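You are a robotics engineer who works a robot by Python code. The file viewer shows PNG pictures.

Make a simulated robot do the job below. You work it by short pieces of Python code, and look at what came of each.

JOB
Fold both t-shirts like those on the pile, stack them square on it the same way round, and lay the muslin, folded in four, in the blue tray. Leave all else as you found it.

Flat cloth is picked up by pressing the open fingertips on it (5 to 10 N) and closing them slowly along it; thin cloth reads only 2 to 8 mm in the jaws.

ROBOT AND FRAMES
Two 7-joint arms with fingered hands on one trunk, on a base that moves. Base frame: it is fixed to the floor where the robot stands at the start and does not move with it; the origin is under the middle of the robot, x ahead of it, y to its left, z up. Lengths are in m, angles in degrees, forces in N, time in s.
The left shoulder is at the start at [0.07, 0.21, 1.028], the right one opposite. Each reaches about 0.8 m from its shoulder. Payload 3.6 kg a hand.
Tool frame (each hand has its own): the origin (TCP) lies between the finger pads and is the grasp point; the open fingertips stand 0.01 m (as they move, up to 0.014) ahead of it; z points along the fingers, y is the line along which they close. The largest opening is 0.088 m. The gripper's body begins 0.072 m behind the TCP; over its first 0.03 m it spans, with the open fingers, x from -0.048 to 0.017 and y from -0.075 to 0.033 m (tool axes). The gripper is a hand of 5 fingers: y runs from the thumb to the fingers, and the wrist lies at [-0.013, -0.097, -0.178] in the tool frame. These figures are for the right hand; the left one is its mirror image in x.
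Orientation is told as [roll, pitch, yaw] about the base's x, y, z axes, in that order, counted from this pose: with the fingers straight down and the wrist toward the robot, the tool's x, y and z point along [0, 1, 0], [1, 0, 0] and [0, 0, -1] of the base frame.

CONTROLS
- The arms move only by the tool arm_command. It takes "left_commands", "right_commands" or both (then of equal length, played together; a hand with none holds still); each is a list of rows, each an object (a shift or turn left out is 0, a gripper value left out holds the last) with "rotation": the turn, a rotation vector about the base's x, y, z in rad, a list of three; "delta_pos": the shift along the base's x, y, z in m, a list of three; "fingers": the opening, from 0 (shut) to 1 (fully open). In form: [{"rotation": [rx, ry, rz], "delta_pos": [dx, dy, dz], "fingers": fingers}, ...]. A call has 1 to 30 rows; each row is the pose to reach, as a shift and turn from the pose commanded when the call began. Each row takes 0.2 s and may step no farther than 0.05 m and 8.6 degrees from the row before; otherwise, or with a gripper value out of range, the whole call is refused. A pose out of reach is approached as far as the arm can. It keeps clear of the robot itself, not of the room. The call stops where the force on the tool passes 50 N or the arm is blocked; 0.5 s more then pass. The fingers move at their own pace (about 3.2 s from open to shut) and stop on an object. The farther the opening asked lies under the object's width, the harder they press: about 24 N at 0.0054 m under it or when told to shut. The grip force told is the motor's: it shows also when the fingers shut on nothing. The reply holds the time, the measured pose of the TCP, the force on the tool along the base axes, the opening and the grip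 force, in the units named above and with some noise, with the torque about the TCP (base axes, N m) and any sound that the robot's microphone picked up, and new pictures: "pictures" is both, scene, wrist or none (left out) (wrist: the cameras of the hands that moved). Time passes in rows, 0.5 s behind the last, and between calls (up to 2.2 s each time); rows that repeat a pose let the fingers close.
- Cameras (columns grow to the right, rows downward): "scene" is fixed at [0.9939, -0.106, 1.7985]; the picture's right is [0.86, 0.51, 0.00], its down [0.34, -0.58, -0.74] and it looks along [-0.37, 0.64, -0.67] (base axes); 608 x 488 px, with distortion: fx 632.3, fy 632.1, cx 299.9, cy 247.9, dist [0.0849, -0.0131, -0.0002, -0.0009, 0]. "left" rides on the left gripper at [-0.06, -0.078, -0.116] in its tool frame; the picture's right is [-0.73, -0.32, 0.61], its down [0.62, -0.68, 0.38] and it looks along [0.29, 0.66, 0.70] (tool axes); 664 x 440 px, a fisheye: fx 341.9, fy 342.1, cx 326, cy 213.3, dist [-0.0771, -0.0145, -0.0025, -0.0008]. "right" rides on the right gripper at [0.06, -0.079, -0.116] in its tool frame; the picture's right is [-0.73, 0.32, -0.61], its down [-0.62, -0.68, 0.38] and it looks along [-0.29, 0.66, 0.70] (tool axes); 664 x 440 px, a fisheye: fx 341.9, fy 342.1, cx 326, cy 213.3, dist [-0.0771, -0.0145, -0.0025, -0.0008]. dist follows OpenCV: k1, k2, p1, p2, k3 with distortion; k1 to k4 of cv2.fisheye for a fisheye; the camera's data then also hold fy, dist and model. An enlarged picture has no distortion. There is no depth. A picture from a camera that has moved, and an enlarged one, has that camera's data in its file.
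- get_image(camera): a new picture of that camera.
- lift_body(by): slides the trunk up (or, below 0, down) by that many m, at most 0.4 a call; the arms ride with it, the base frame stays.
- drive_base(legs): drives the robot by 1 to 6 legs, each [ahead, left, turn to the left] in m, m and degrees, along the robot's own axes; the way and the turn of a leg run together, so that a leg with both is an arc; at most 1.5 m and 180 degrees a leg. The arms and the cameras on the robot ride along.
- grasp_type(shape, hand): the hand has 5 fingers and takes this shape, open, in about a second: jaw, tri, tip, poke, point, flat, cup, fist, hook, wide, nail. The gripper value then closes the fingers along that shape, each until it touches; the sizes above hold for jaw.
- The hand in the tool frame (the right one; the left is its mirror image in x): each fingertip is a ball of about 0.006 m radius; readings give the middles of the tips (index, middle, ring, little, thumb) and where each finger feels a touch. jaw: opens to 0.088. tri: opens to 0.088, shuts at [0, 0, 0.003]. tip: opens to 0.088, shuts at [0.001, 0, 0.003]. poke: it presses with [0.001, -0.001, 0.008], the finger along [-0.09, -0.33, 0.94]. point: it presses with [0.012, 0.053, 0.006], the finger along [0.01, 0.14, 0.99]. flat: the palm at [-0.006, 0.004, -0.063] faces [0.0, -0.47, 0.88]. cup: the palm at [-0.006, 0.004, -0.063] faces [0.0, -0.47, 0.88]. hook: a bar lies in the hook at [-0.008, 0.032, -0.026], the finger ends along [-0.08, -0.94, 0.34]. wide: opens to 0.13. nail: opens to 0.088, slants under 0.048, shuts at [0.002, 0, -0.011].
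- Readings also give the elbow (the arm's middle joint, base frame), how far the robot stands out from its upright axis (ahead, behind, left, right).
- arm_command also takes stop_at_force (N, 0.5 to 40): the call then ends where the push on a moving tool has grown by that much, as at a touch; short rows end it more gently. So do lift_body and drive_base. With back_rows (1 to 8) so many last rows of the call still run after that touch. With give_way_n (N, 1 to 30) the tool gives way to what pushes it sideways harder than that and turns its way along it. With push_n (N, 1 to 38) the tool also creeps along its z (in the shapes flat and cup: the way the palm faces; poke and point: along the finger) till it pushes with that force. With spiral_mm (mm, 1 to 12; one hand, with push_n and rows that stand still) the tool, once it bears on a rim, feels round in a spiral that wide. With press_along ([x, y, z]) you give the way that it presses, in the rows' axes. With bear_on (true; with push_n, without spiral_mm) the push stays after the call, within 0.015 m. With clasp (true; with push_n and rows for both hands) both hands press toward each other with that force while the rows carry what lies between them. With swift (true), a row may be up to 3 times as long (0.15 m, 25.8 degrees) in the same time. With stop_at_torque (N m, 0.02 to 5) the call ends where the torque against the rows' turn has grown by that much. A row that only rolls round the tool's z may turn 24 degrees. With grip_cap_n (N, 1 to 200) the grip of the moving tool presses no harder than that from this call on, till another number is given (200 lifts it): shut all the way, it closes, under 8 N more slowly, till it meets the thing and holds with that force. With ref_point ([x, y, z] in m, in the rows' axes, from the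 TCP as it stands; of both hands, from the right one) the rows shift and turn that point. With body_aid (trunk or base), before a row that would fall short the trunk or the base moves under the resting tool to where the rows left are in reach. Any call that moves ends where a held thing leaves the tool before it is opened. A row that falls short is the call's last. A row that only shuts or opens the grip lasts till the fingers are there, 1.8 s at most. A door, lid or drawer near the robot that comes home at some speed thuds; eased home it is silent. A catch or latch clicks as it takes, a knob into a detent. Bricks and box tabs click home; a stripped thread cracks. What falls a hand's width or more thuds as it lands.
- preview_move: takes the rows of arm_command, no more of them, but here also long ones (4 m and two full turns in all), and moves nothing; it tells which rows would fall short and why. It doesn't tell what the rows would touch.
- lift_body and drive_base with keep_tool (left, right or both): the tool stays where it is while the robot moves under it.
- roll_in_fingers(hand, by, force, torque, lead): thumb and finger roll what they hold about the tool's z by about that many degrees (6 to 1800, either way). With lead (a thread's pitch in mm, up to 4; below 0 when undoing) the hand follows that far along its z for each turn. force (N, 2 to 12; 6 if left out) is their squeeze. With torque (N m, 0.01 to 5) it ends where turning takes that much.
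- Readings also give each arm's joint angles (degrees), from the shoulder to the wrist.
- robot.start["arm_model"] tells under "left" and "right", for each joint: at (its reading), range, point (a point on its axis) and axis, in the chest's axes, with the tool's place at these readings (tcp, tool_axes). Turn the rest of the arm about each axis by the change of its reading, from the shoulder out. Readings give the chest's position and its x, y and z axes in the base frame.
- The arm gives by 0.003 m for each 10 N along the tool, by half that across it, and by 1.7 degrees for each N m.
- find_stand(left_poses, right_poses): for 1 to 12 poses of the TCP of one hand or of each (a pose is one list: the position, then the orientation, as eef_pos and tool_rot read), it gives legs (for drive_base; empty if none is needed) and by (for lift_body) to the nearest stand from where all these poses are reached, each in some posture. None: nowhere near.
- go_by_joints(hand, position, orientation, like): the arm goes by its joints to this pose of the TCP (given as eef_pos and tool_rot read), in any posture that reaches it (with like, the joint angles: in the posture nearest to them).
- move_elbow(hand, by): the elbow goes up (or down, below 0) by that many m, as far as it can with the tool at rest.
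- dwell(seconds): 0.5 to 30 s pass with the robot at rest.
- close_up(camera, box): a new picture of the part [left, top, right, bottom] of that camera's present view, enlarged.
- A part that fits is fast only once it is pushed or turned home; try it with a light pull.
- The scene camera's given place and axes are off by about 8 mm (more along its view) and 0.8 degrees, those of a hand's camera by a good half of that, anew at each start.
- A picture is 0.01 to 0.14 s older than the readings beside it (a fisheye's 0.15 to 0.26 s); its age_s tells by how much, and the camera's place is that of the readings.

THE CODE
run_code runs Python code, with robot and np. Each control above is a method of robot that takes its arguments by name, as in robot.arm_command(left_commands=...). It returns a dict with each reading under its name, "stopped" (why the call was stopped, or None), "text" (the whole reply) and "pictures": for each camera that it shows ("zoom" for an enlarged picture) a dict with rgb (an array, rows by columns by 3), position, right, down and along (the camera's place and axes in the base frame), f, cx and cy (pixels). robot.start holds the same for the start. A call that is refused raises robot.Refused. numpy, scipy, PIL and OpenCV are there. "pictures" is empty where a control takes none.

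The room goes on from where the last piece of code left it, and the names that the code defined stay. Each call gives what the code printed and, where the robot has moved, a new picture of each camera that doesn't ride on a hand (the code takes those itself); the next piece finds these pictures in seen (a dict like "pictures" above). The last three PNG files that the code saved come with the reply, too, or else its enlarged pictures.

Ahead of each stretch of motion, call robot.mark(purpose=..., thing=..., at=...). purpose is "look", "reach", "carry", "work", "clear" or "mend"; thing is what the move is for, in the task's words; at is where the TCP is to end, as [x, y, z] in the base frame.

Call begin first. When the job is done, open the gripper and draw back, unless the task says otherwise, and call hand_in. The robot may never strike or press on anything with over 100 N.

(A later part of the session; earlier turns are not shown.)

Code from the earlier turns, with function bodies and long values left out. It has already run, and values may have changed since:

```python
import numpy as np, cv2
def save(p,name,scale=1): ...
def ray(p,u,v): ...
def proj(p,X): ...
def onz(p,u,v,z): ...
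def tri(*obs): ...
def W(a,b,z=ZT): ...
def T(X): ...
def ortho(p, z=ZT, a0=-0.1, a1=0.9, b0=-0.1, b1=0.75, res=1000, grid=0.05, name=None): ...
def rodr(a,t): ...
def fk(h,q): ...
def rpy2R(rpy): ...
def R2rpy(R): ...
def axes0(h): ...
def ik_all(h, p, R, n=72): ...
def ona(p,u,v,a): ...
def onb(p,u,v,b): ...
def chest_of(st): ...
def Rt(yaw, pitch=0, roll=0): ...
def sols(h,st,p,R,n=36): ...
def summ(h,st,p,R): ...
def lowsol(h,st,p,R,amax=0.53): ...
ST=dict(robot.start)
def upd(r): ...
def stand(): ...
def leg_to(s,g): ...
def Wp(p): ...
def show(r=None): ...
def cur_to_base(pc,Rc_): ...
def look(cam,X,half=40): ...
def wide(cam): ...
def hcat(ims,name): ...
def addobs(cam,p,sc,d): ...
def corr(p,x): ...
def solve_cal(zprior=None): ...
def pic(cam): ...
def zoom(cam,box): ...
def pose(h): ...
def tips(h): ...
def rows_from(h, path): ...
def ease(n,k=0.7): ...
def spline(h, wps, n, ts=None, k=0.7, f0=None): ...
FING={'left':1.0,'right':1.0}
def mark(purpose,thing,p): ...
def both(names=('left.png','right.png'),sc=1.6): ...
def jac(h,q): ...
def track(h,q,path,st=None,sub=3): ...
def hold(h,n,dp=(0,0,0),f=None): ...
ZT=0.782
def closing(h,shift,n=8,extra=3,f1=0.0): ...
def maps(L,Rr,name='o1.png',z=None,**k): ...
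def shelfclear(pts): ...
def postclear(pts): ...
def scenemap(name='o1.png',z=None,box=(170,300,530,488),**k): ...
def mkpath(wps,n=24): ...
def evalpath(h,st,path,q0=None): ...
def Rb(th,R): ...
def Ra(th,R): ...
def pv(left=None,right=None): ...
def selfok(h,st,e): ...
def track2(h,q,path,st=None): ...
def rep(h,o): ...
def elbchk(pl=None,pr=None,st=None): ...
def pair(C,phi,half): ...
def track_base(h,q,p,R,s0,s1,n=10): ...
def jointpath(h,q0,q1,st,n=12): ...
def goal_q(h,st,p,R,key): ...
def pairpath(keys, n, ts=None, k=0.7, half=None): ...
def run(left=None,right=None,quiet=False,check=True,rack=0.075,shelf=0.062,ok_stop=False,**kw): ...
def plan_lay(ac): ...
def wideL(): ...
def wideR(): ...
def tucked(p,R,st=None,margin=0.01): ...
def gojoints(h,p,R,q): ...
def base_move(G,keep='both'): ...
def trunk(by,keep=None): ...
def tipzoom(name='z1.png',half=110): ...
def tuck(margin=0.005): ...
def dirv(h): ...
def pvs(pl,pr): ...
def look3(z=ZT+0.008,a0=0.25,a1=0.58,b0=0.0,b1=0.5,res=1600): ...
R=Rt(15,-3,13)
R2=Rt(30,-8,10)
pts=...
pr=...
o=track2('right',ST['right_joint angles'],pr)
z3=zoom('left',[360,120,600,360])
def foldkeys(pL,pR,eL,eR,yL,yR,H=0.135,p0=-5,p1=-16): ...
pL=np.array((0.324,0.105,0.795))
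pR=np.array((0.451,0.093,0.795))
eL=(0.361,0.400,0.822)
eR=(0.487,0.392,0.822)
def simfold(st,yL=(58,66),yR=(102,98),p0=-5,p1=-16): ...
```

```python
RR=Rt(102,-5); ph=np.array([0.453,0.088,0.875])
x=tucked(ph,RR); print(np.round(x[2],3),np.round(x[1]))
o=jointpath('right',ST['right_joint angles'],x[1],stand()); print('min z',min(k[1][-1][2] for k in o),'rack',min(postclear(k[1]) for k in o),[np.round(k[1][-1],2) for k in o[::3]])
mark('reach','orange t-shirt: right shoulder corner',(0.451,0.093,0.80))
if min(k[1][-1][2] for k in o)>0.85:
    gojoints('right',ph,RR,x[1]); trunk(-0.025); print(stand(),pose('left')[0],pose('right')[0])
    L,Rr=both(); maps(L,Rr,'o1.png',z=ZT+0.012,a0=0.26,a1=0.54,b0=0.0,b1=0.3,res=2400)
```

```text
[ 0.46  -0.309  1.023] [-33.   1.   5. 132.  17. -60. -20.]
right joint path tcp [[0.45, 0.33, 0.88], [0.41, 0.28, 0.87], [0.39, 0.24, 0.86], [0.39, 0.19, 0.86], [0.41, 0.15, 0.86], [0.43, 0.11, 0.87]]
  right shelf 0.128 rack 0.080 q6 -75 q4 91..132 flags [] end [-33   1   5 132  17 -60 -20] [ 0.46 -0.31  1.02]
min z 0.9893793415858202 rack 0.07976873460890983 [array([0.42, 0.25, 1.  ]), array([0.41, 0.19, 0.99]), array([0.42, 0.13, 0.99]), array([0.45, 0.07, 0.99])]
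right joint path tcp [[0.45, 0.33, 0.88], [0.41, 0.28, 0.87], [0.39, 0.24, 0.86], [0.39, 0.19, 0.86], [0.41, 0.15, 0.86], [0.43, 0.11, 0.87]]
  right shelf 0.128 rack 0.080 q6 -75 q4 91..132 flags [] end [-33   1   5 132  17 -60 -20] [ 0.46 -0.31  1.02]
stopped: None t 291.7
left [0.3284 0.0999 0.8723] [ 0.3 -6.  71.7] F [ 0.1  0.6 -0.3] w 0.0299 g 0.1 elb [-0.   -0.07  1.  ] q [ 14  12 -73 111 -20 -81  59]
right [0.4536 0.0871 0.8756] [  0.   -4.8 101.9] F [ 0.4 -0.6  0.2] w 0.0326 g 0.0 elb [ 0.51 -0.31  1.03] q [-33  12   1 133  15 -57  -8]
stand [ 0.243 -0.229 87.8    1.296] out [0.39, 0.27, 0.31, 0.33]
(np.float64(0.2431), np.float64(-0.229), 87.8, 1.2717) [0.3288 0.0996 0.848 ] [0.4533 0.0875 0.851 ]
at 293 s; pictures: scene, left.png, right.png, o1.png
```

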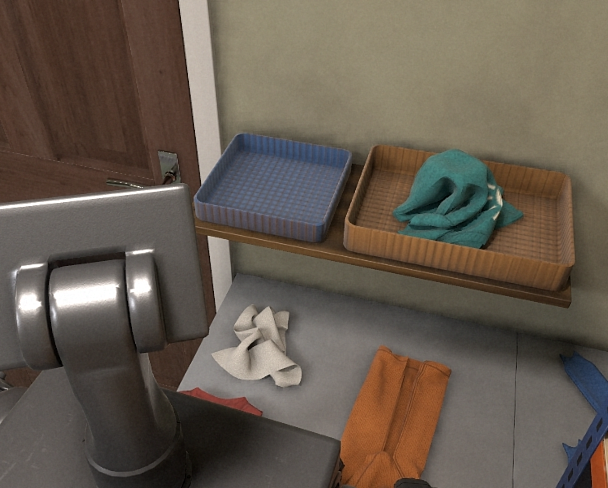

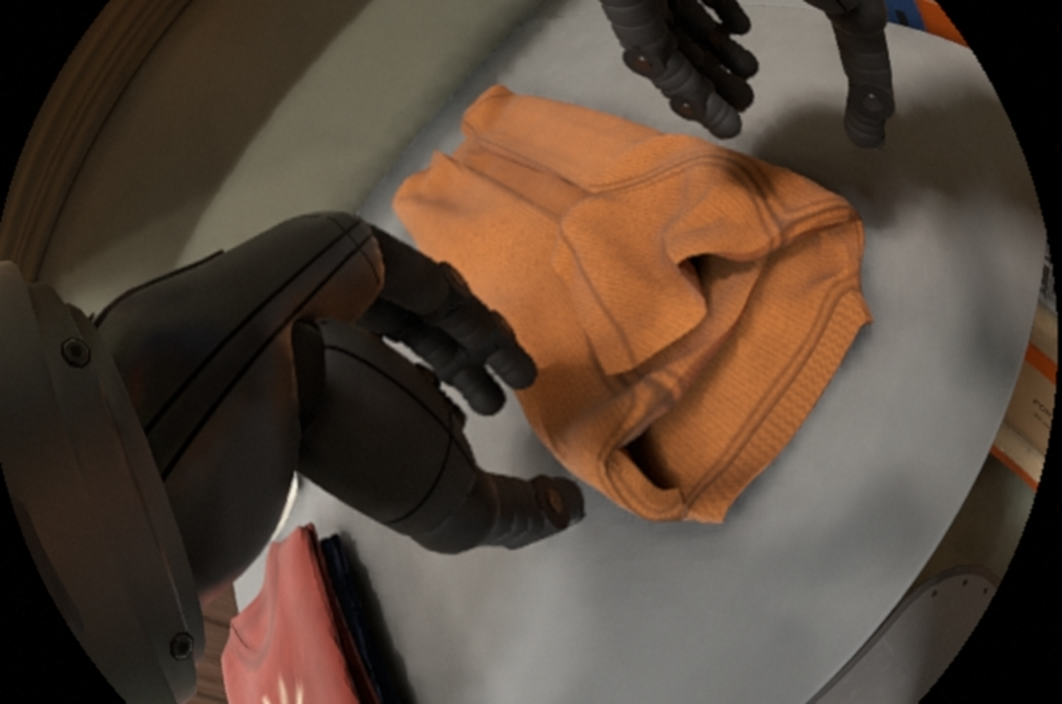

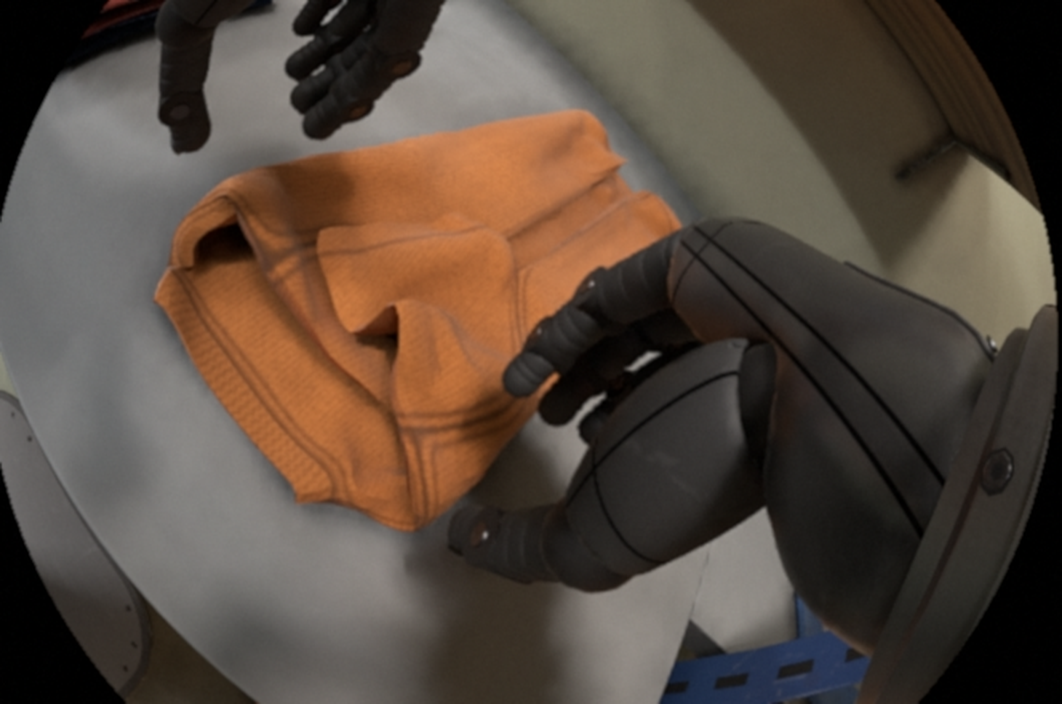

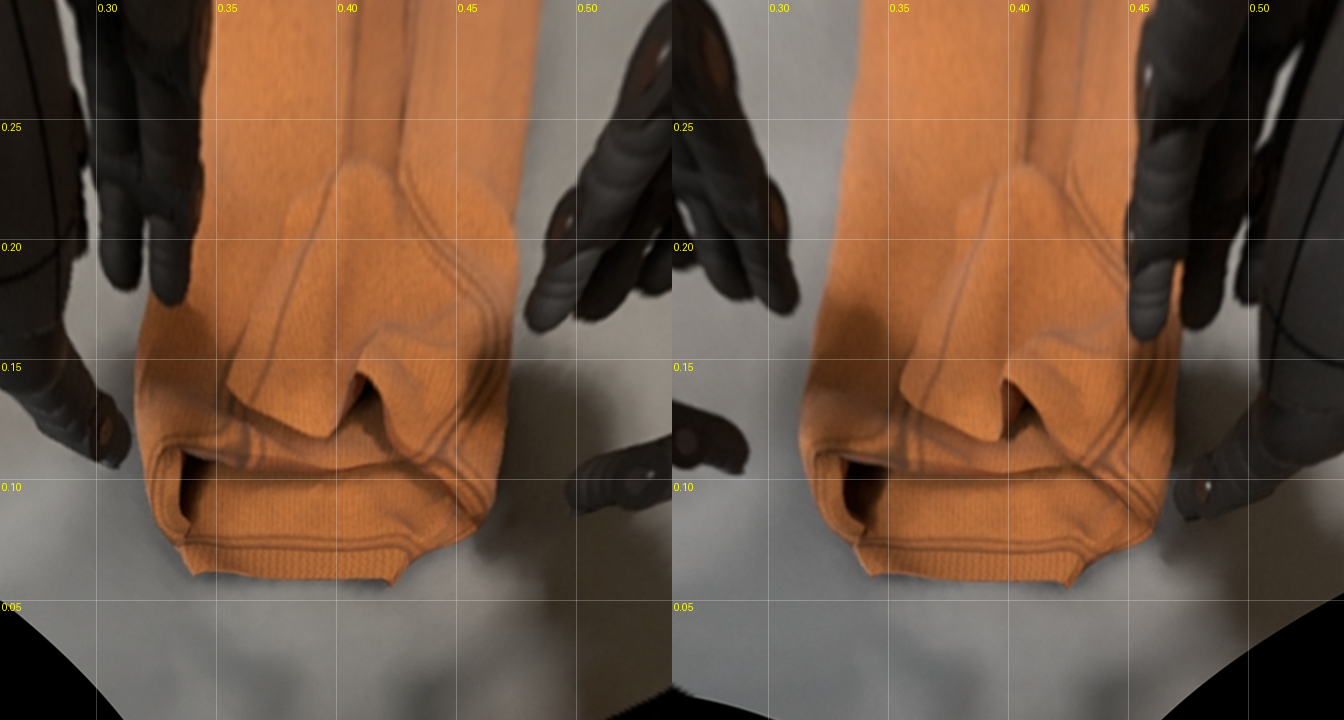

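```python
RL=Rt(58,-7);RR=Rt(102,-7)
pl=spline('left',[((0.325,0.103,0.830),Rt(62,-7),0.5),((0.323,0.104,0.805),RL,0.5)],6)
pr=spline('right',[((0.452,0.090,0.830),RR,0.46),((0.451,0.091,0.805),RR,0.46)],6)
print(pvs(pl,pr))
wl,wr=foldkeys(pL,pR,eL,eR,(58,66),(102,98),p0=-7)
o=track2('right',ST['right_joint angles'],mkpath([(pose('right')[0],RR),(pR,RR)]+[(w[0],w[1]) for w in wr],36)); rep('right',o)
mark('reach','orange t-shirt: both shoulder corners',(0.323,0.104,0.80))
r=run(left=pl,right=pr); print(tips('left'),tips('right'))
zl,zr=tipzoom('z1.png')
```

```text
every row is in reach
  right shelf 0.140 rack 0.103 q6 -67 q4 70..132 flags [] end [ 20   9  -4  70  22 -38 -15] [ 0.51 -0.04  1.  ]
stopped: None t 294.4
left [0.3223 0.104  0.8046] [ 0.  -6.9 57.8] F [ 0.2  0.9 -0.3] w 0.0428 g 0.2 elb [-0.03 -0.07  0.98] q [ 15  18 -74 106 -14 -63  52]
right [0.451  0.0912 0.8045] [ -0.2  -7.  101.9] F [ 0.5 -1.4  0. ] w 0.0384 g 0.0 elb [ 0.51 -0.31  1.  ] q [-33  12  -2 123  15 -45  -8]
stand [ 0.243 -0.229 87.8    1.271] out [0.39, 0.27, 0.34, 0.33]
[[0.34125207 0.12489999 0.80473895]
 [0.32982404 0.13227446 0.80516008]
 [0.31725423 0.14008774 0.80837295]
 [0.3081105  0.1478994  0.81815254]
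 [0.3075523  0.08020573 0.79869421]] [[0.44173436 0.11632315 0.8037093 ]
 [0.45456772 0.11944002 0.80370453]
 [0.46819776 0.12209994 0.80785866]
 [0.48040386 0.12462604 0.81807287]
 [0.45596954 0.06476401 0.79787113]]
at 294 s; pictures: scene, z1.png
```

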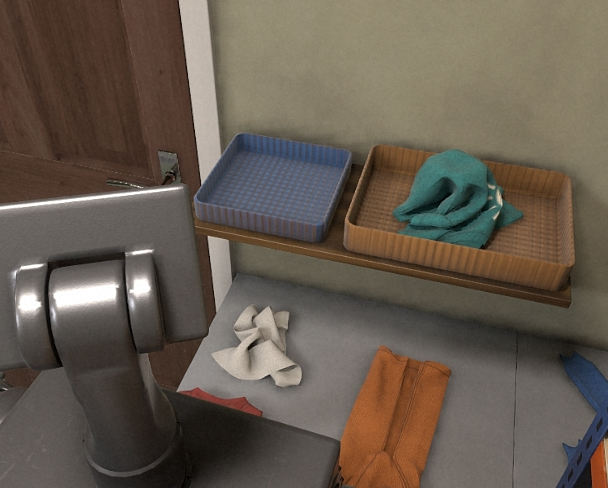

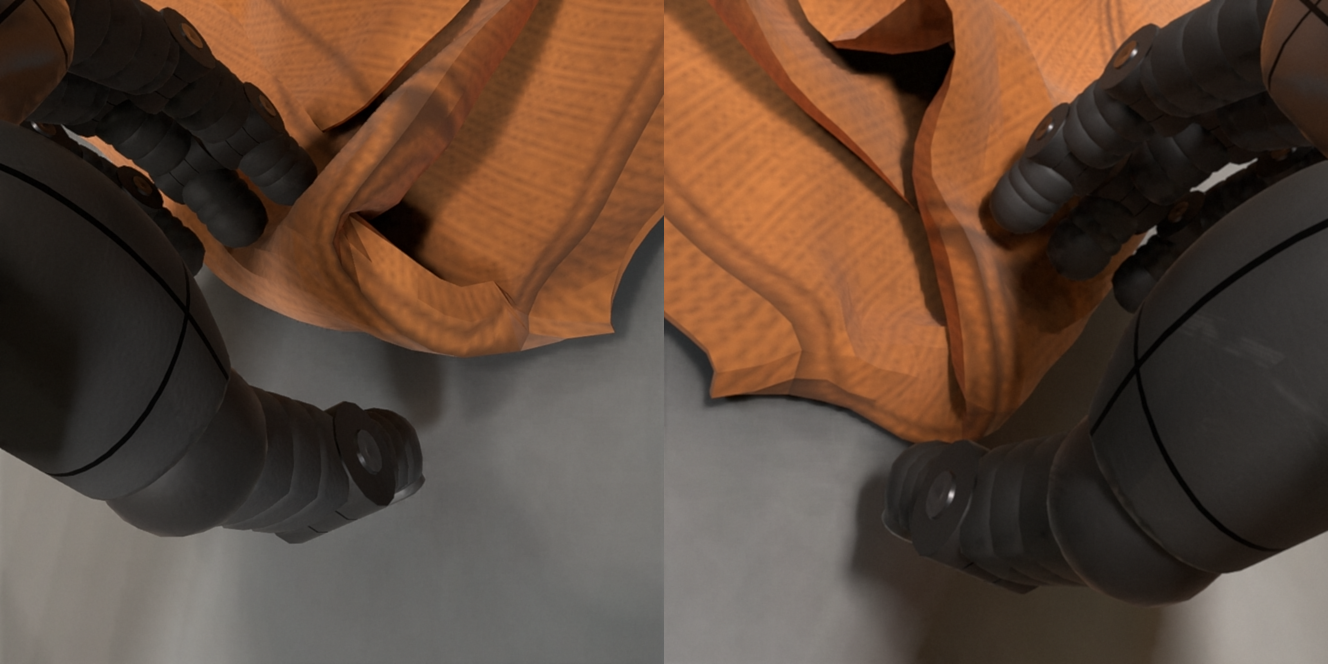

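```python
mark('work','orange t-shirt: pinch both shoulder corners',(0.327,0.11,0.795))
r=run(left=hold('left',4,(0,0,-0.006)),right=hold('right',4,(0,0,-0.006)),push_n=5,quiet=True,check=False); print(pose('left')[0],pose('right')[0],r['left_force'],r['right_force'])
r=run(left=closing('left',0.010*dirv('left'),n=8),right=closing('right',0.008*dirv('right'),n=8),push_n=5,check=False,ok_stop=True)
zl,zr=tipzoom('z1.png')
```

```text
[0.3231 0.1041 0.794 ] [0.4506 0.0915 0.7946] [-0.5, 0.2, 4.8] [0.9, -0.4, 5.5]
stopped: None t 298.4
left [0.3286 0.1128 0.7918] [-0.1 -7.1 57.8] F [0.9 0.1 5.2] w 0.0095 g 24.1 elb [-0.02 -0.06  0.98] q [ 15  17 -73 102 -14 -60  52]
right [0.4484 0.0993 0.7923] [ -0.2  -7.2 101.9] F [ 0.4 -2.   4.7] w 0.009 g 24.3 elb [ 0.51 -0.3   1.  ] q [-31  12  -3 119  15 -43  -9]
stand [ 0.243 -0.229 87.8    1.271] out [0.39, 0.27, 0.33, 0.33]
at 299 s; pictures: scene, z1.png
```

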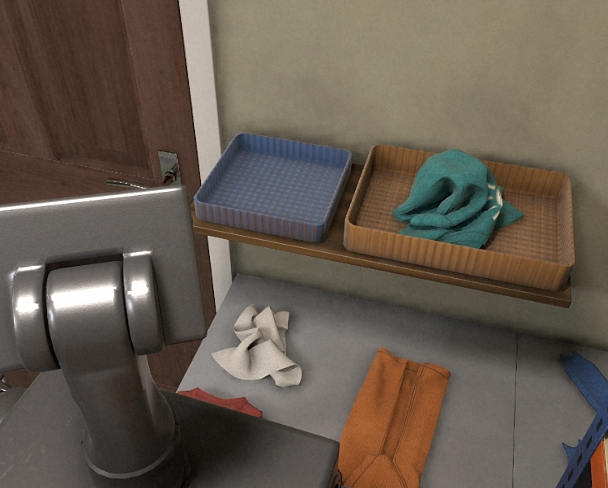

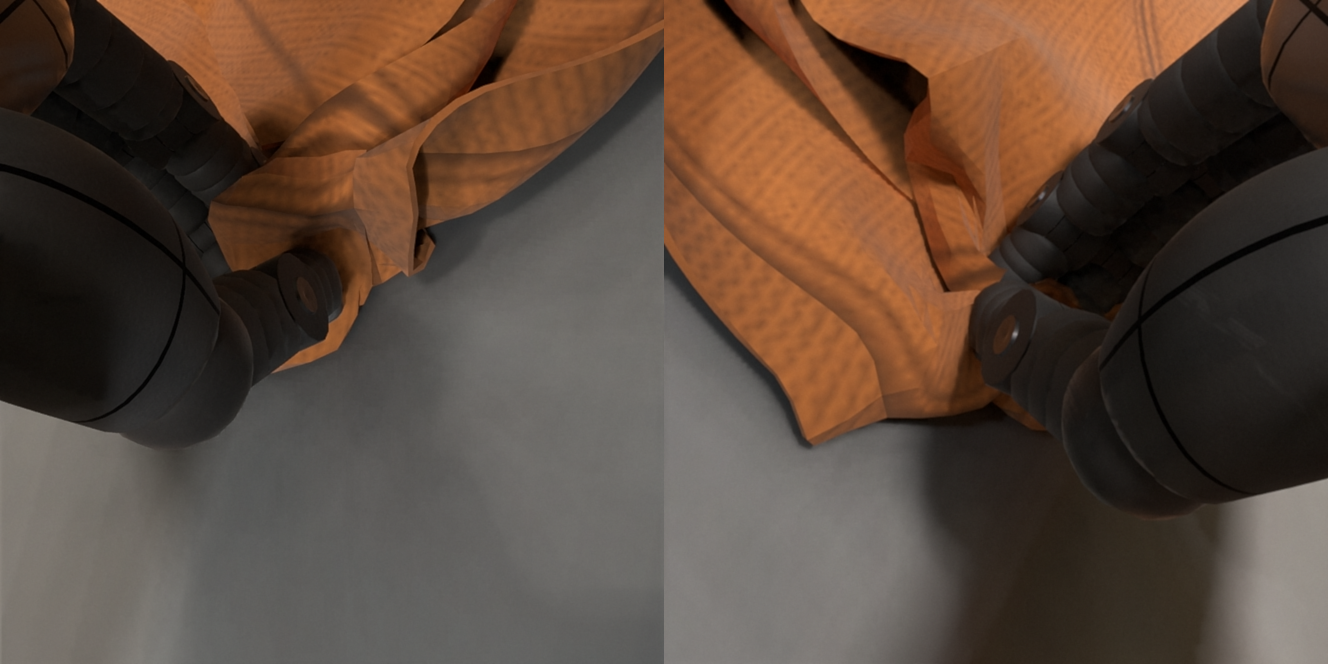

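```python
pL=pose('left')[0]; pR=pose('right')[0]; eL=np.array((0.357,0.394,0.824)); eR=np.array((0.481,0.386,0.824))
wl,wr=foldkeys(pL,pR,eL,eR,(58,62),(102,102),H=0.112,p0=-7,p1=-18)
pl=spline('left',wl[:3],10); pr=spline('right',wr[:3],10)
print(pvs(pl,pr))
mark('work','orange t-shirt: fold the collar end onto the hem',eL)
r=run(left=pl,right=pr)
L,Rr=both(); zs=zoom('scene',[290,318,470,488]); save(zs,'z1.png',1.2)
```

```text
every row is in reach
stopped: None t 301.1
left [0.3413 0.2408 0.9156] [  0.  -17.7  60.1] F [-0.1  0.8 -1.6] w 0.0017 g 24.0 elb [-0.01  0.01  1.01] q [ 29  14 -64 105  -4 -62  46]
right [0.4639 0.2294 0.9167] [  0.2 -17.8 102.3] F [ 0.2 -1.9 -0.7] w 0.0022 g 23.3 elb [ 0.54 -0.19  0.98] q [-10  16  -1 123  22 -57  -5]
stand [ 0.243 -0.229 87.8    1.272] out [0.51, 0.27, 0.32, 0.36]
at 302 s; pictures: scene, left.png, right.png, z1.png
```

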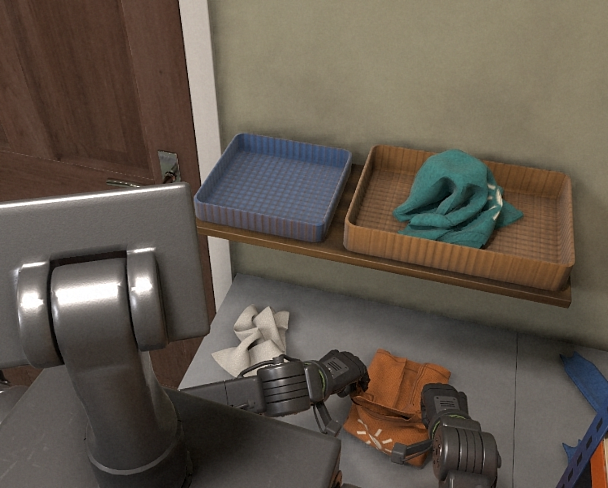

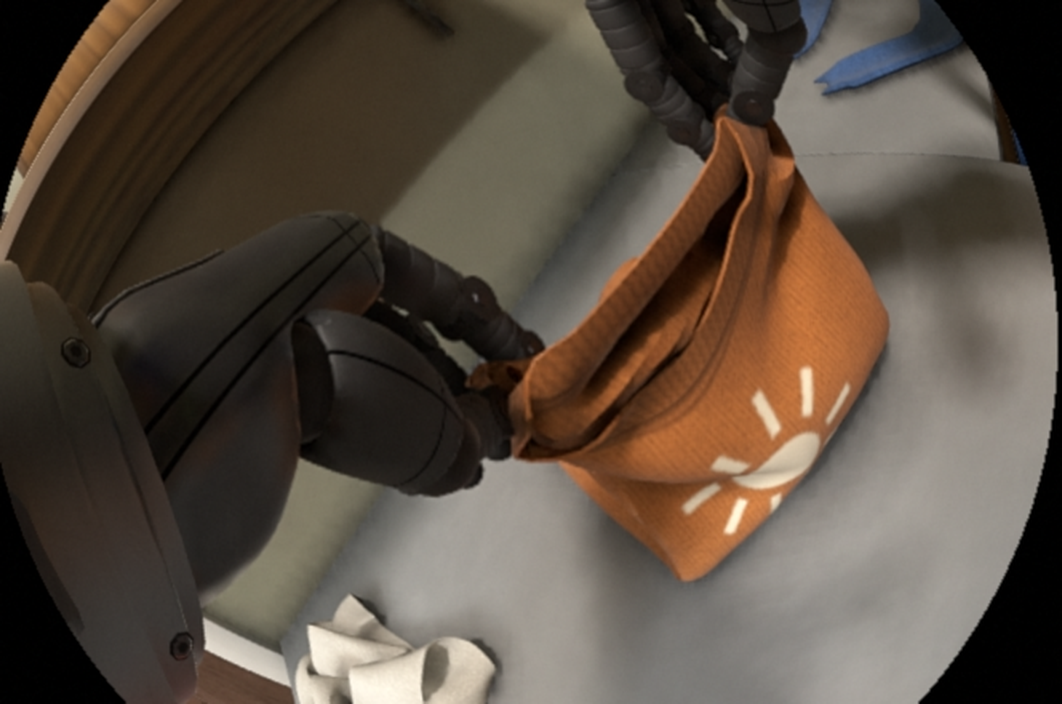

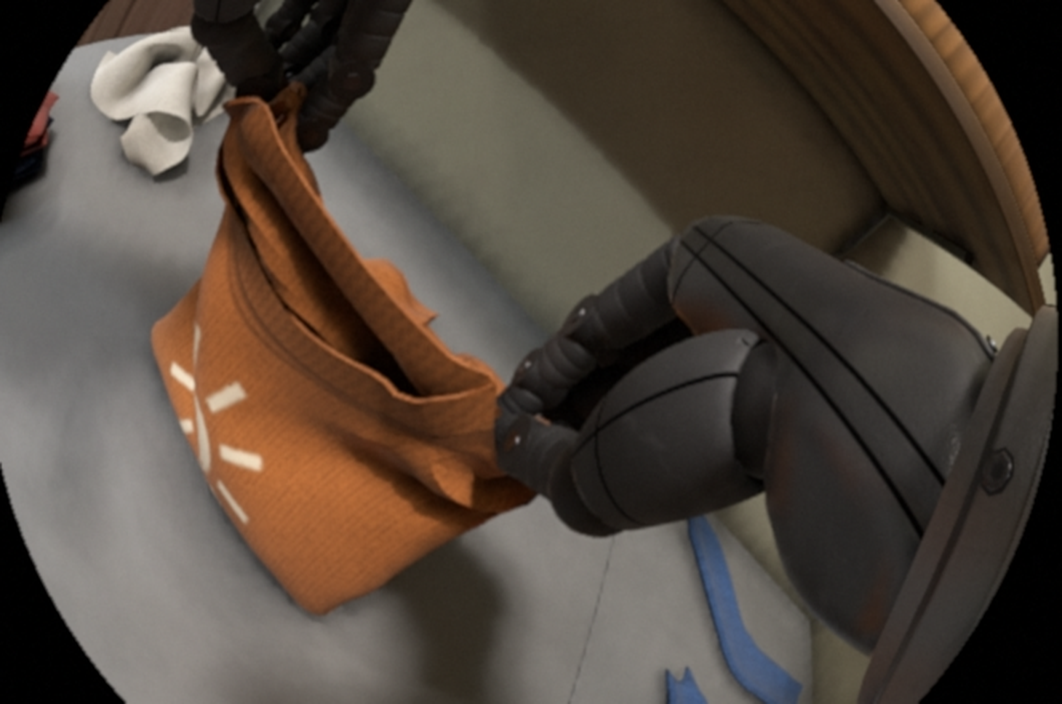

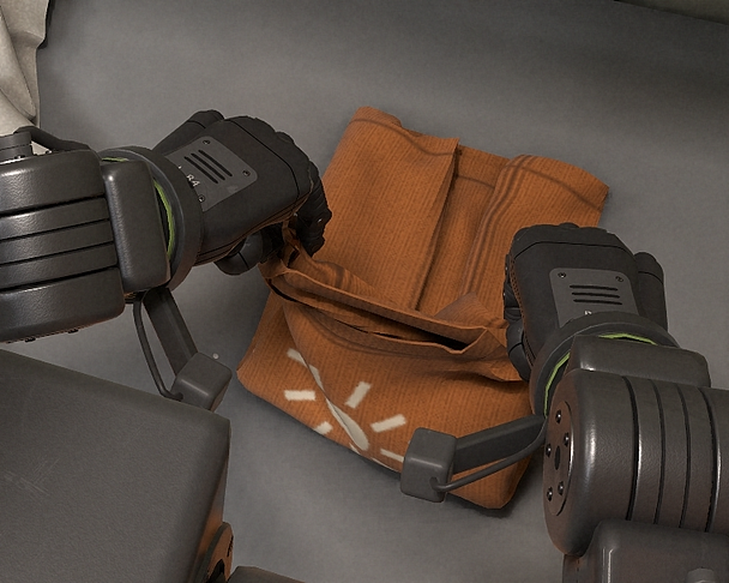

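```python
for (u,v) in [(360,107),(458,143),(520,156),(607,186)]: print(np.round(T(onz(zs,u/1.2,v/1.2,ZT+0.012)),3))
eL=np.array((0.357,0.408,0.826)); eR=np.array((0.482,0.400,0.826))
sL=pose('left')[0]; sR=pose('right')[0]
def desc(s,e,y):
    return [(s+(e-s)*np.array([t,t,u]),Rt(y,-18-4*t),None) for t,u in ((0.3,0.13),(0.65,0.52),(1,1))]
pl=spline('left',desc(sL,eL,61),11); pr=spline('right',desc(sR,eR,102),11)
o=track2('right',ST['right_joint angles'],pr); rep('right',o); o=track2('left',ST['left_joint angles'],pl); rep('left',o); print(pvs(pl,pr))
r=run(left=pl,right=pr)
L,Rr=both(); maps(L,Rr,'o1.png',z=ZT+0.015,a0=0.28,a1=0.56,b0=0.2,b1=0.5,res=2400)
```

```text
[0.358 0.444 0.794]
[0.417 0.434 0.794]
[0.452 0.434 0.794]
[0.502 0.427 0.794]
  right shelf 0.159 rack 0.090 q6 -57 q4 68..121 flags [] end [ 21  14 -11  68  34 -29 -20] [ 0.53 -0.04  1.  ]
  left shelf 0.144 rack 0.338 q6 -61 q4 39..103 flags [] end [ 44  -5 -60  39  -3 -18  46] [0.1  0.07 1.06]
every row is in reach
stopped: None t 307.9
left [0.3576 0.4072 0.826 ] [ -0.1 -22.   60.8] F [ 0.1  1.1 -1.4] w 0.0014 g 23.7 elb [0.09 0.07 1.07] q [ 45  -4 -64  41  -4 -19  51]
right [0.4821 0.3993 0.8256] [ 1.00e-01 -2.20e+01  1.02e+02] F [ 0.6 -1.4 -0.5] w 0.0 g 24.0 elb [ 0.53 -0.04  1.  ] q [ 20  14 -11  68  35 -29 -21]
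stand [ 0.243 -0.229 87.8    1.272] out [0.68, 0.27, 0.27, 0.34]
at 309 s; pictures: scene, left.png, right.png, o1.png
```

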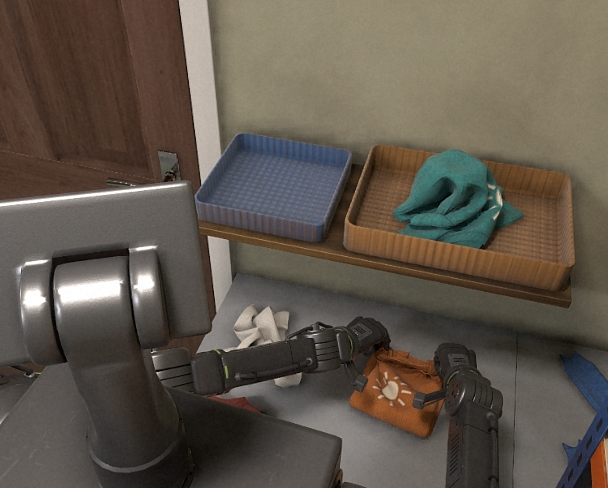

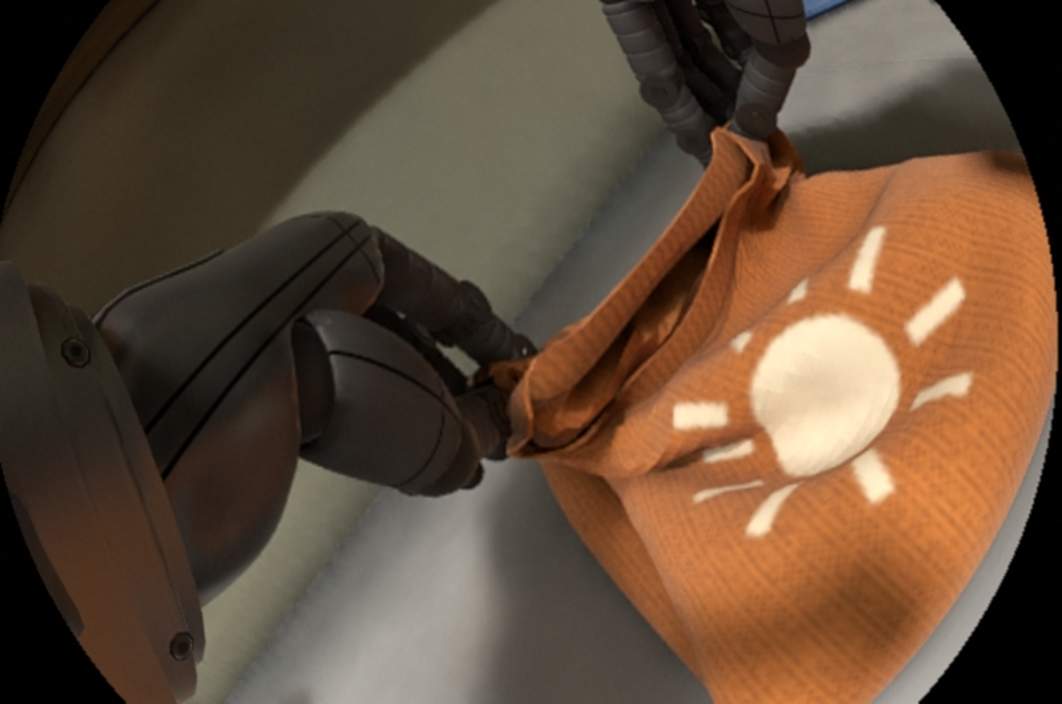

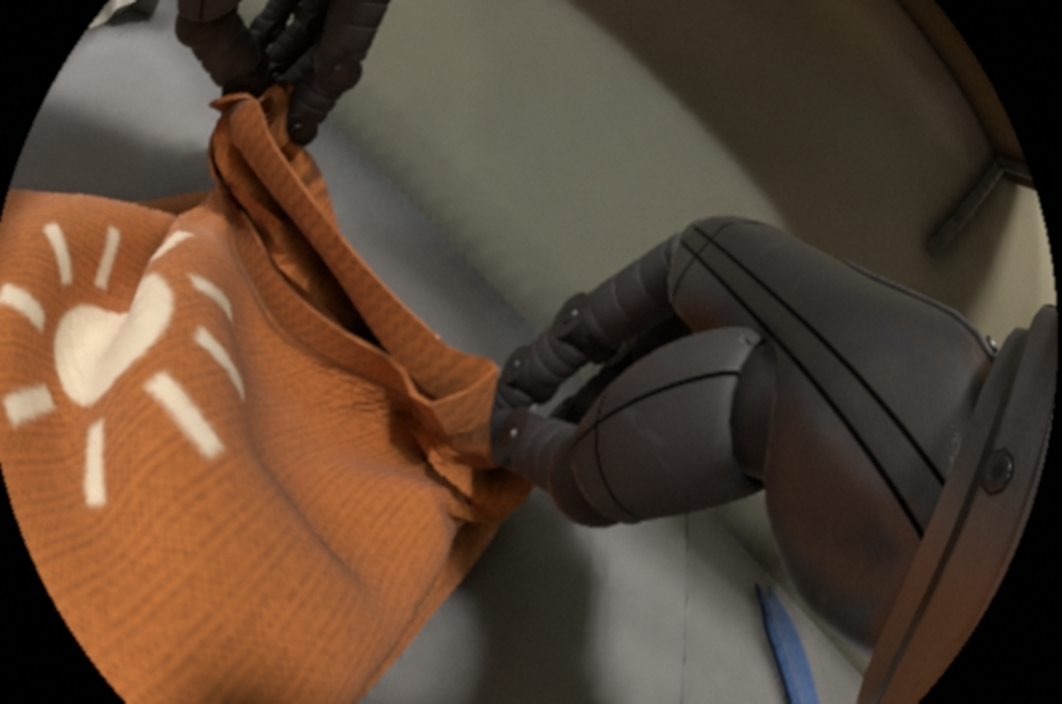

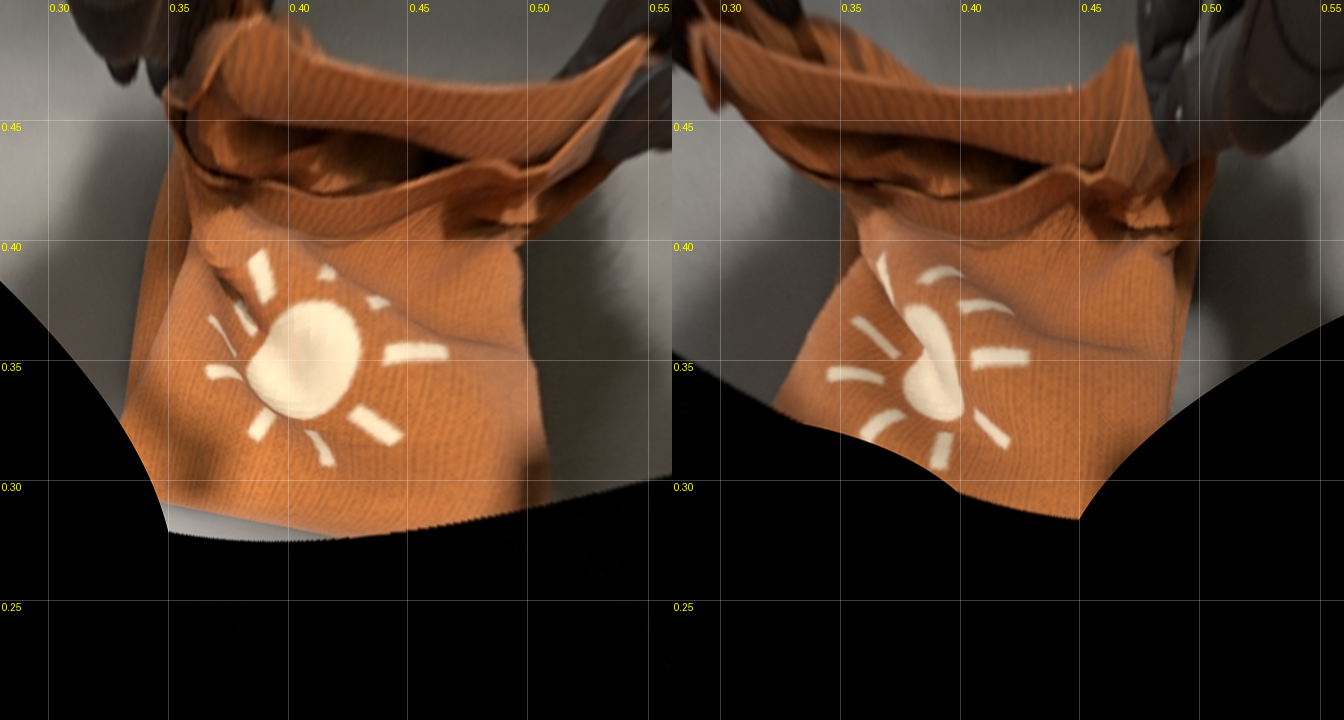

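```python
zs=zoom('scene',[340,320,460,440]); save(zs,'z1.png',1.3)
ortho(zs,z=ZT+0.015,a0=0.28,a1=0.56,b0=0.2,b1=0.5,res=2400,name='o1.png')
zw=zoom('left',[364,140,664,440]); zw2=zoom('right',[0,140,300,440])
hcat([ortho(zw,z=ZT+0.012,a0=0.28,a1=0.56,b0=0.2,b1=0.5,res=2400),ortho(zw2,z=ZT+0.012,a0=0.28,a1=0.56,b0=0.2,b1=0.5,res=2400)],'o2.png')
```

```text
at 312 s; pictures: z1.png, o1.png, o2.png
```

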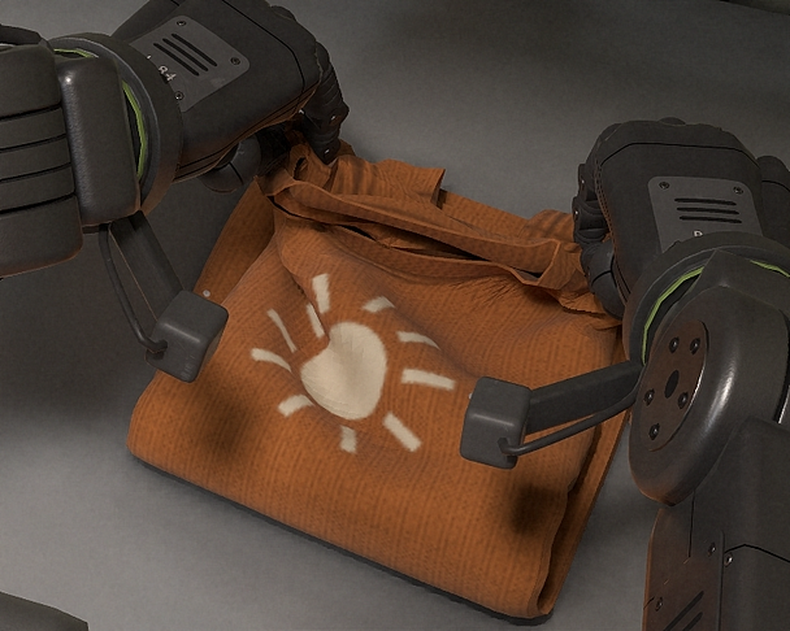

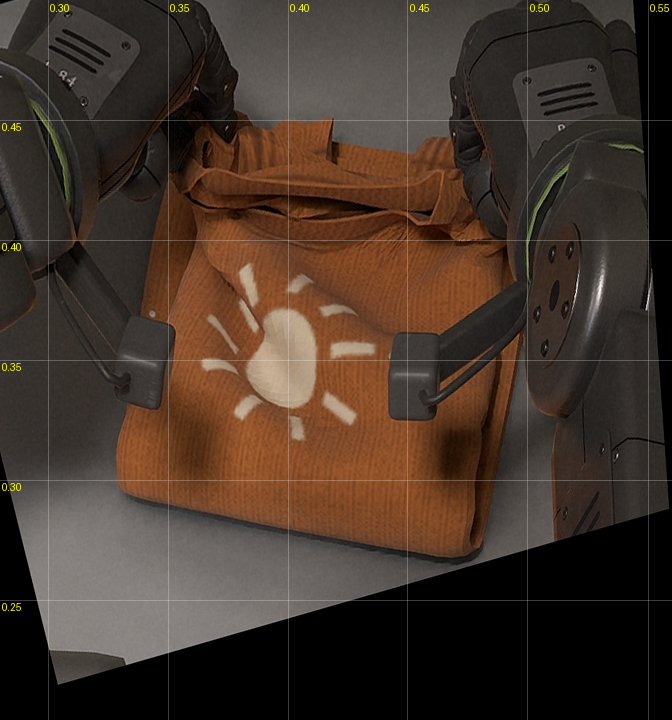

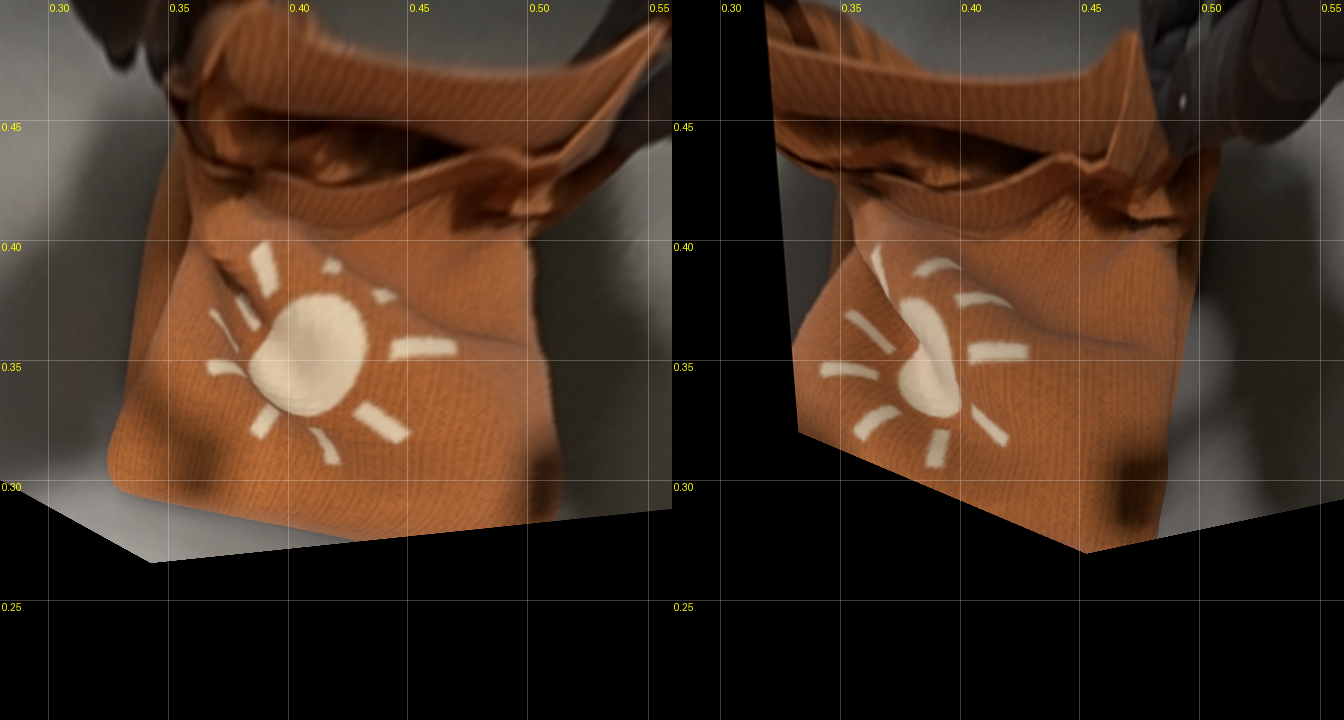

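```python
sL=pose('left')[0]; sR=pose('right')[0]
ax=np.array([0.11,0.994,0]); up=np.array([0,0,1.])
pl=spline('left',[(sL-0.025*ax+0.022*up,None,None),(sL-0.056*ax+0.018*up,None,None),(sL-0.046*ax+0.0*up,None,None)],9)
pr=spline('right',[(sR-0.018*ax+0.022*up,None,None),(sR-0.040*ax+0.018*up,None,None),(sR-0.030*ax+0.0*up,None,None)],9)
mark('mend','orange t-shirt: ease the half fold back to the middle',pl[-1][0])
r=run(left=pl,right=pr)
zs=zoom('scene',[335,330,460,455]); save(zs,'z1.png',1.3)
ortho(zs,z=ZT+0.015,a0=0.28,a1=0.56,b0=0.2,b1=0.5,res=2400,name='o1.png')
```

```text
stopped: None t 314.7
left [0.3516 0.3616 0.8263] [  0.  -22.   60.8] F [-0.2  1.1 -1. ] w 0.0014 g 23.7 elb [0.05 0.05 1.04] q [ 40   4 -68  61  -9 -30  57]
right [0.4789 0.3698 0.8258] [ 1.00e-01 -2.20e+01  1.02e+02] F [ 0.9 -1.8  0. ] w 0.0 g 23.8 elb [ 0.53 -0.07  0.99] q [ 14  15  -9  77  32 -31 -18]
stand [ 0.243 -0.229 87.8    1.271] out [0.64, 0.27, 0.28, 0.34]
at 315 s; pictures: scene, z1.png, o1.png
```

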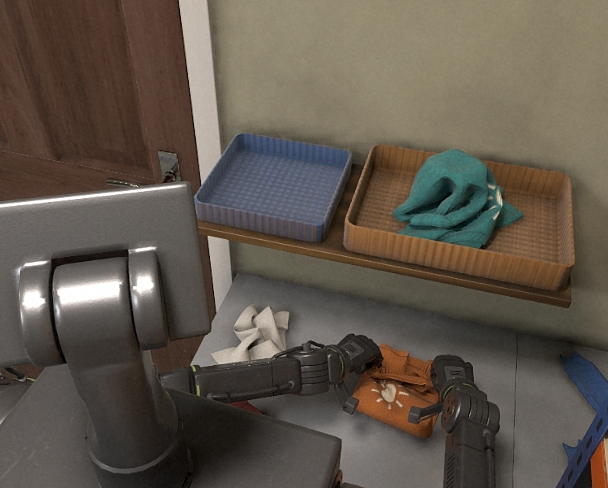

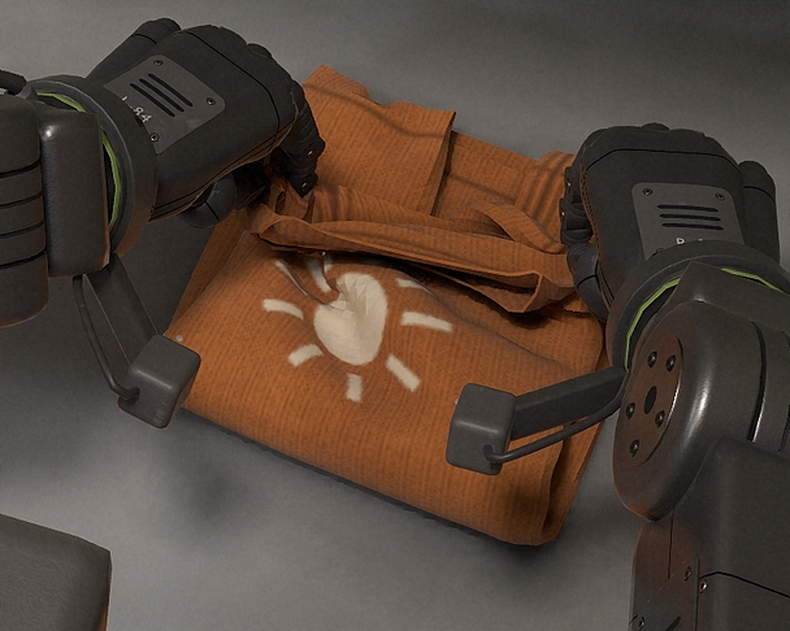

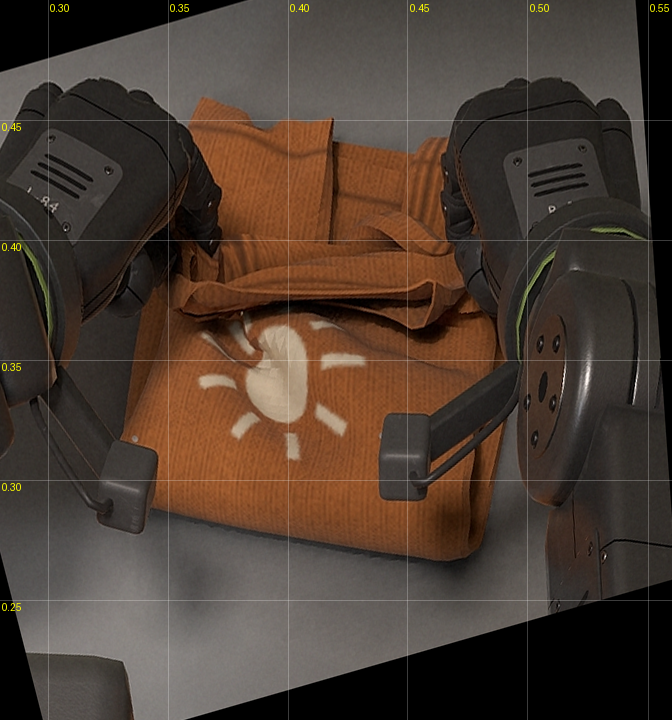

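```python
pl=spline('left',[((0.349,0.335,0.875),Rt(61,-19),None),((0.342,0.265,0.912),Rt(60,-18),None),((0.336,0.195,0.897),Rt(60,-16),None)],11)
pr=spline('right',[((0.476,0.335,0.875),Rt(102,-19),None),((0.468,0.262,0.915),Rt(102,-18),None),((0.462,0.188,0.900),Rt(102,-16),None)],11)
o=track2('right',ST['right_joint angles'],pr); rep('right',o); print(pvs(pl,pr))
mark('mend','orange t-shirt: open the half fold again',pl[-1][0])
r=run(left=pl,right=pr)
L,Rr=both(); zs=zoom('scene',[320,340,468,488]); 
ortho(zs,z=ZT+0.012,a0=0.28,a1=0.56,b0=0.15,b1=0.5,res=2200,name='o1.png')
```

```text
right shelf 0.153 rack 0.091 q6 -57 q4 79..127 flags [] end [-17  15  -1 127  19 -55  -5] [ 0.54 -0.23  0.98]
every row is in reach
stopped: None t 320.4
left [0.3361 0.195  0.8967] [  0.2 -16.1  60.1] F [-0.3  1.4 -1.2] w 0.0014 g 23.9 elb [-0.03  0.01  1.02] q [ 30  18 -73 110  -8 -66  56]
right [0.4614 0.1881 0.9005] [ -0.4 -16.2 102. ] F [ 0.8 -0.5 -0.5] w 0.0 g 23.9 elb [ 0.53 -0.24  0.98] q [-18  16   0 127  19 -55  -5]
stand [ 0.243 -0.229 87.8    1.271] out [0.47, 0.27, 0.34, 0.35]
at 322 s; pictures: scene, left.png, right.png, o1.png
```

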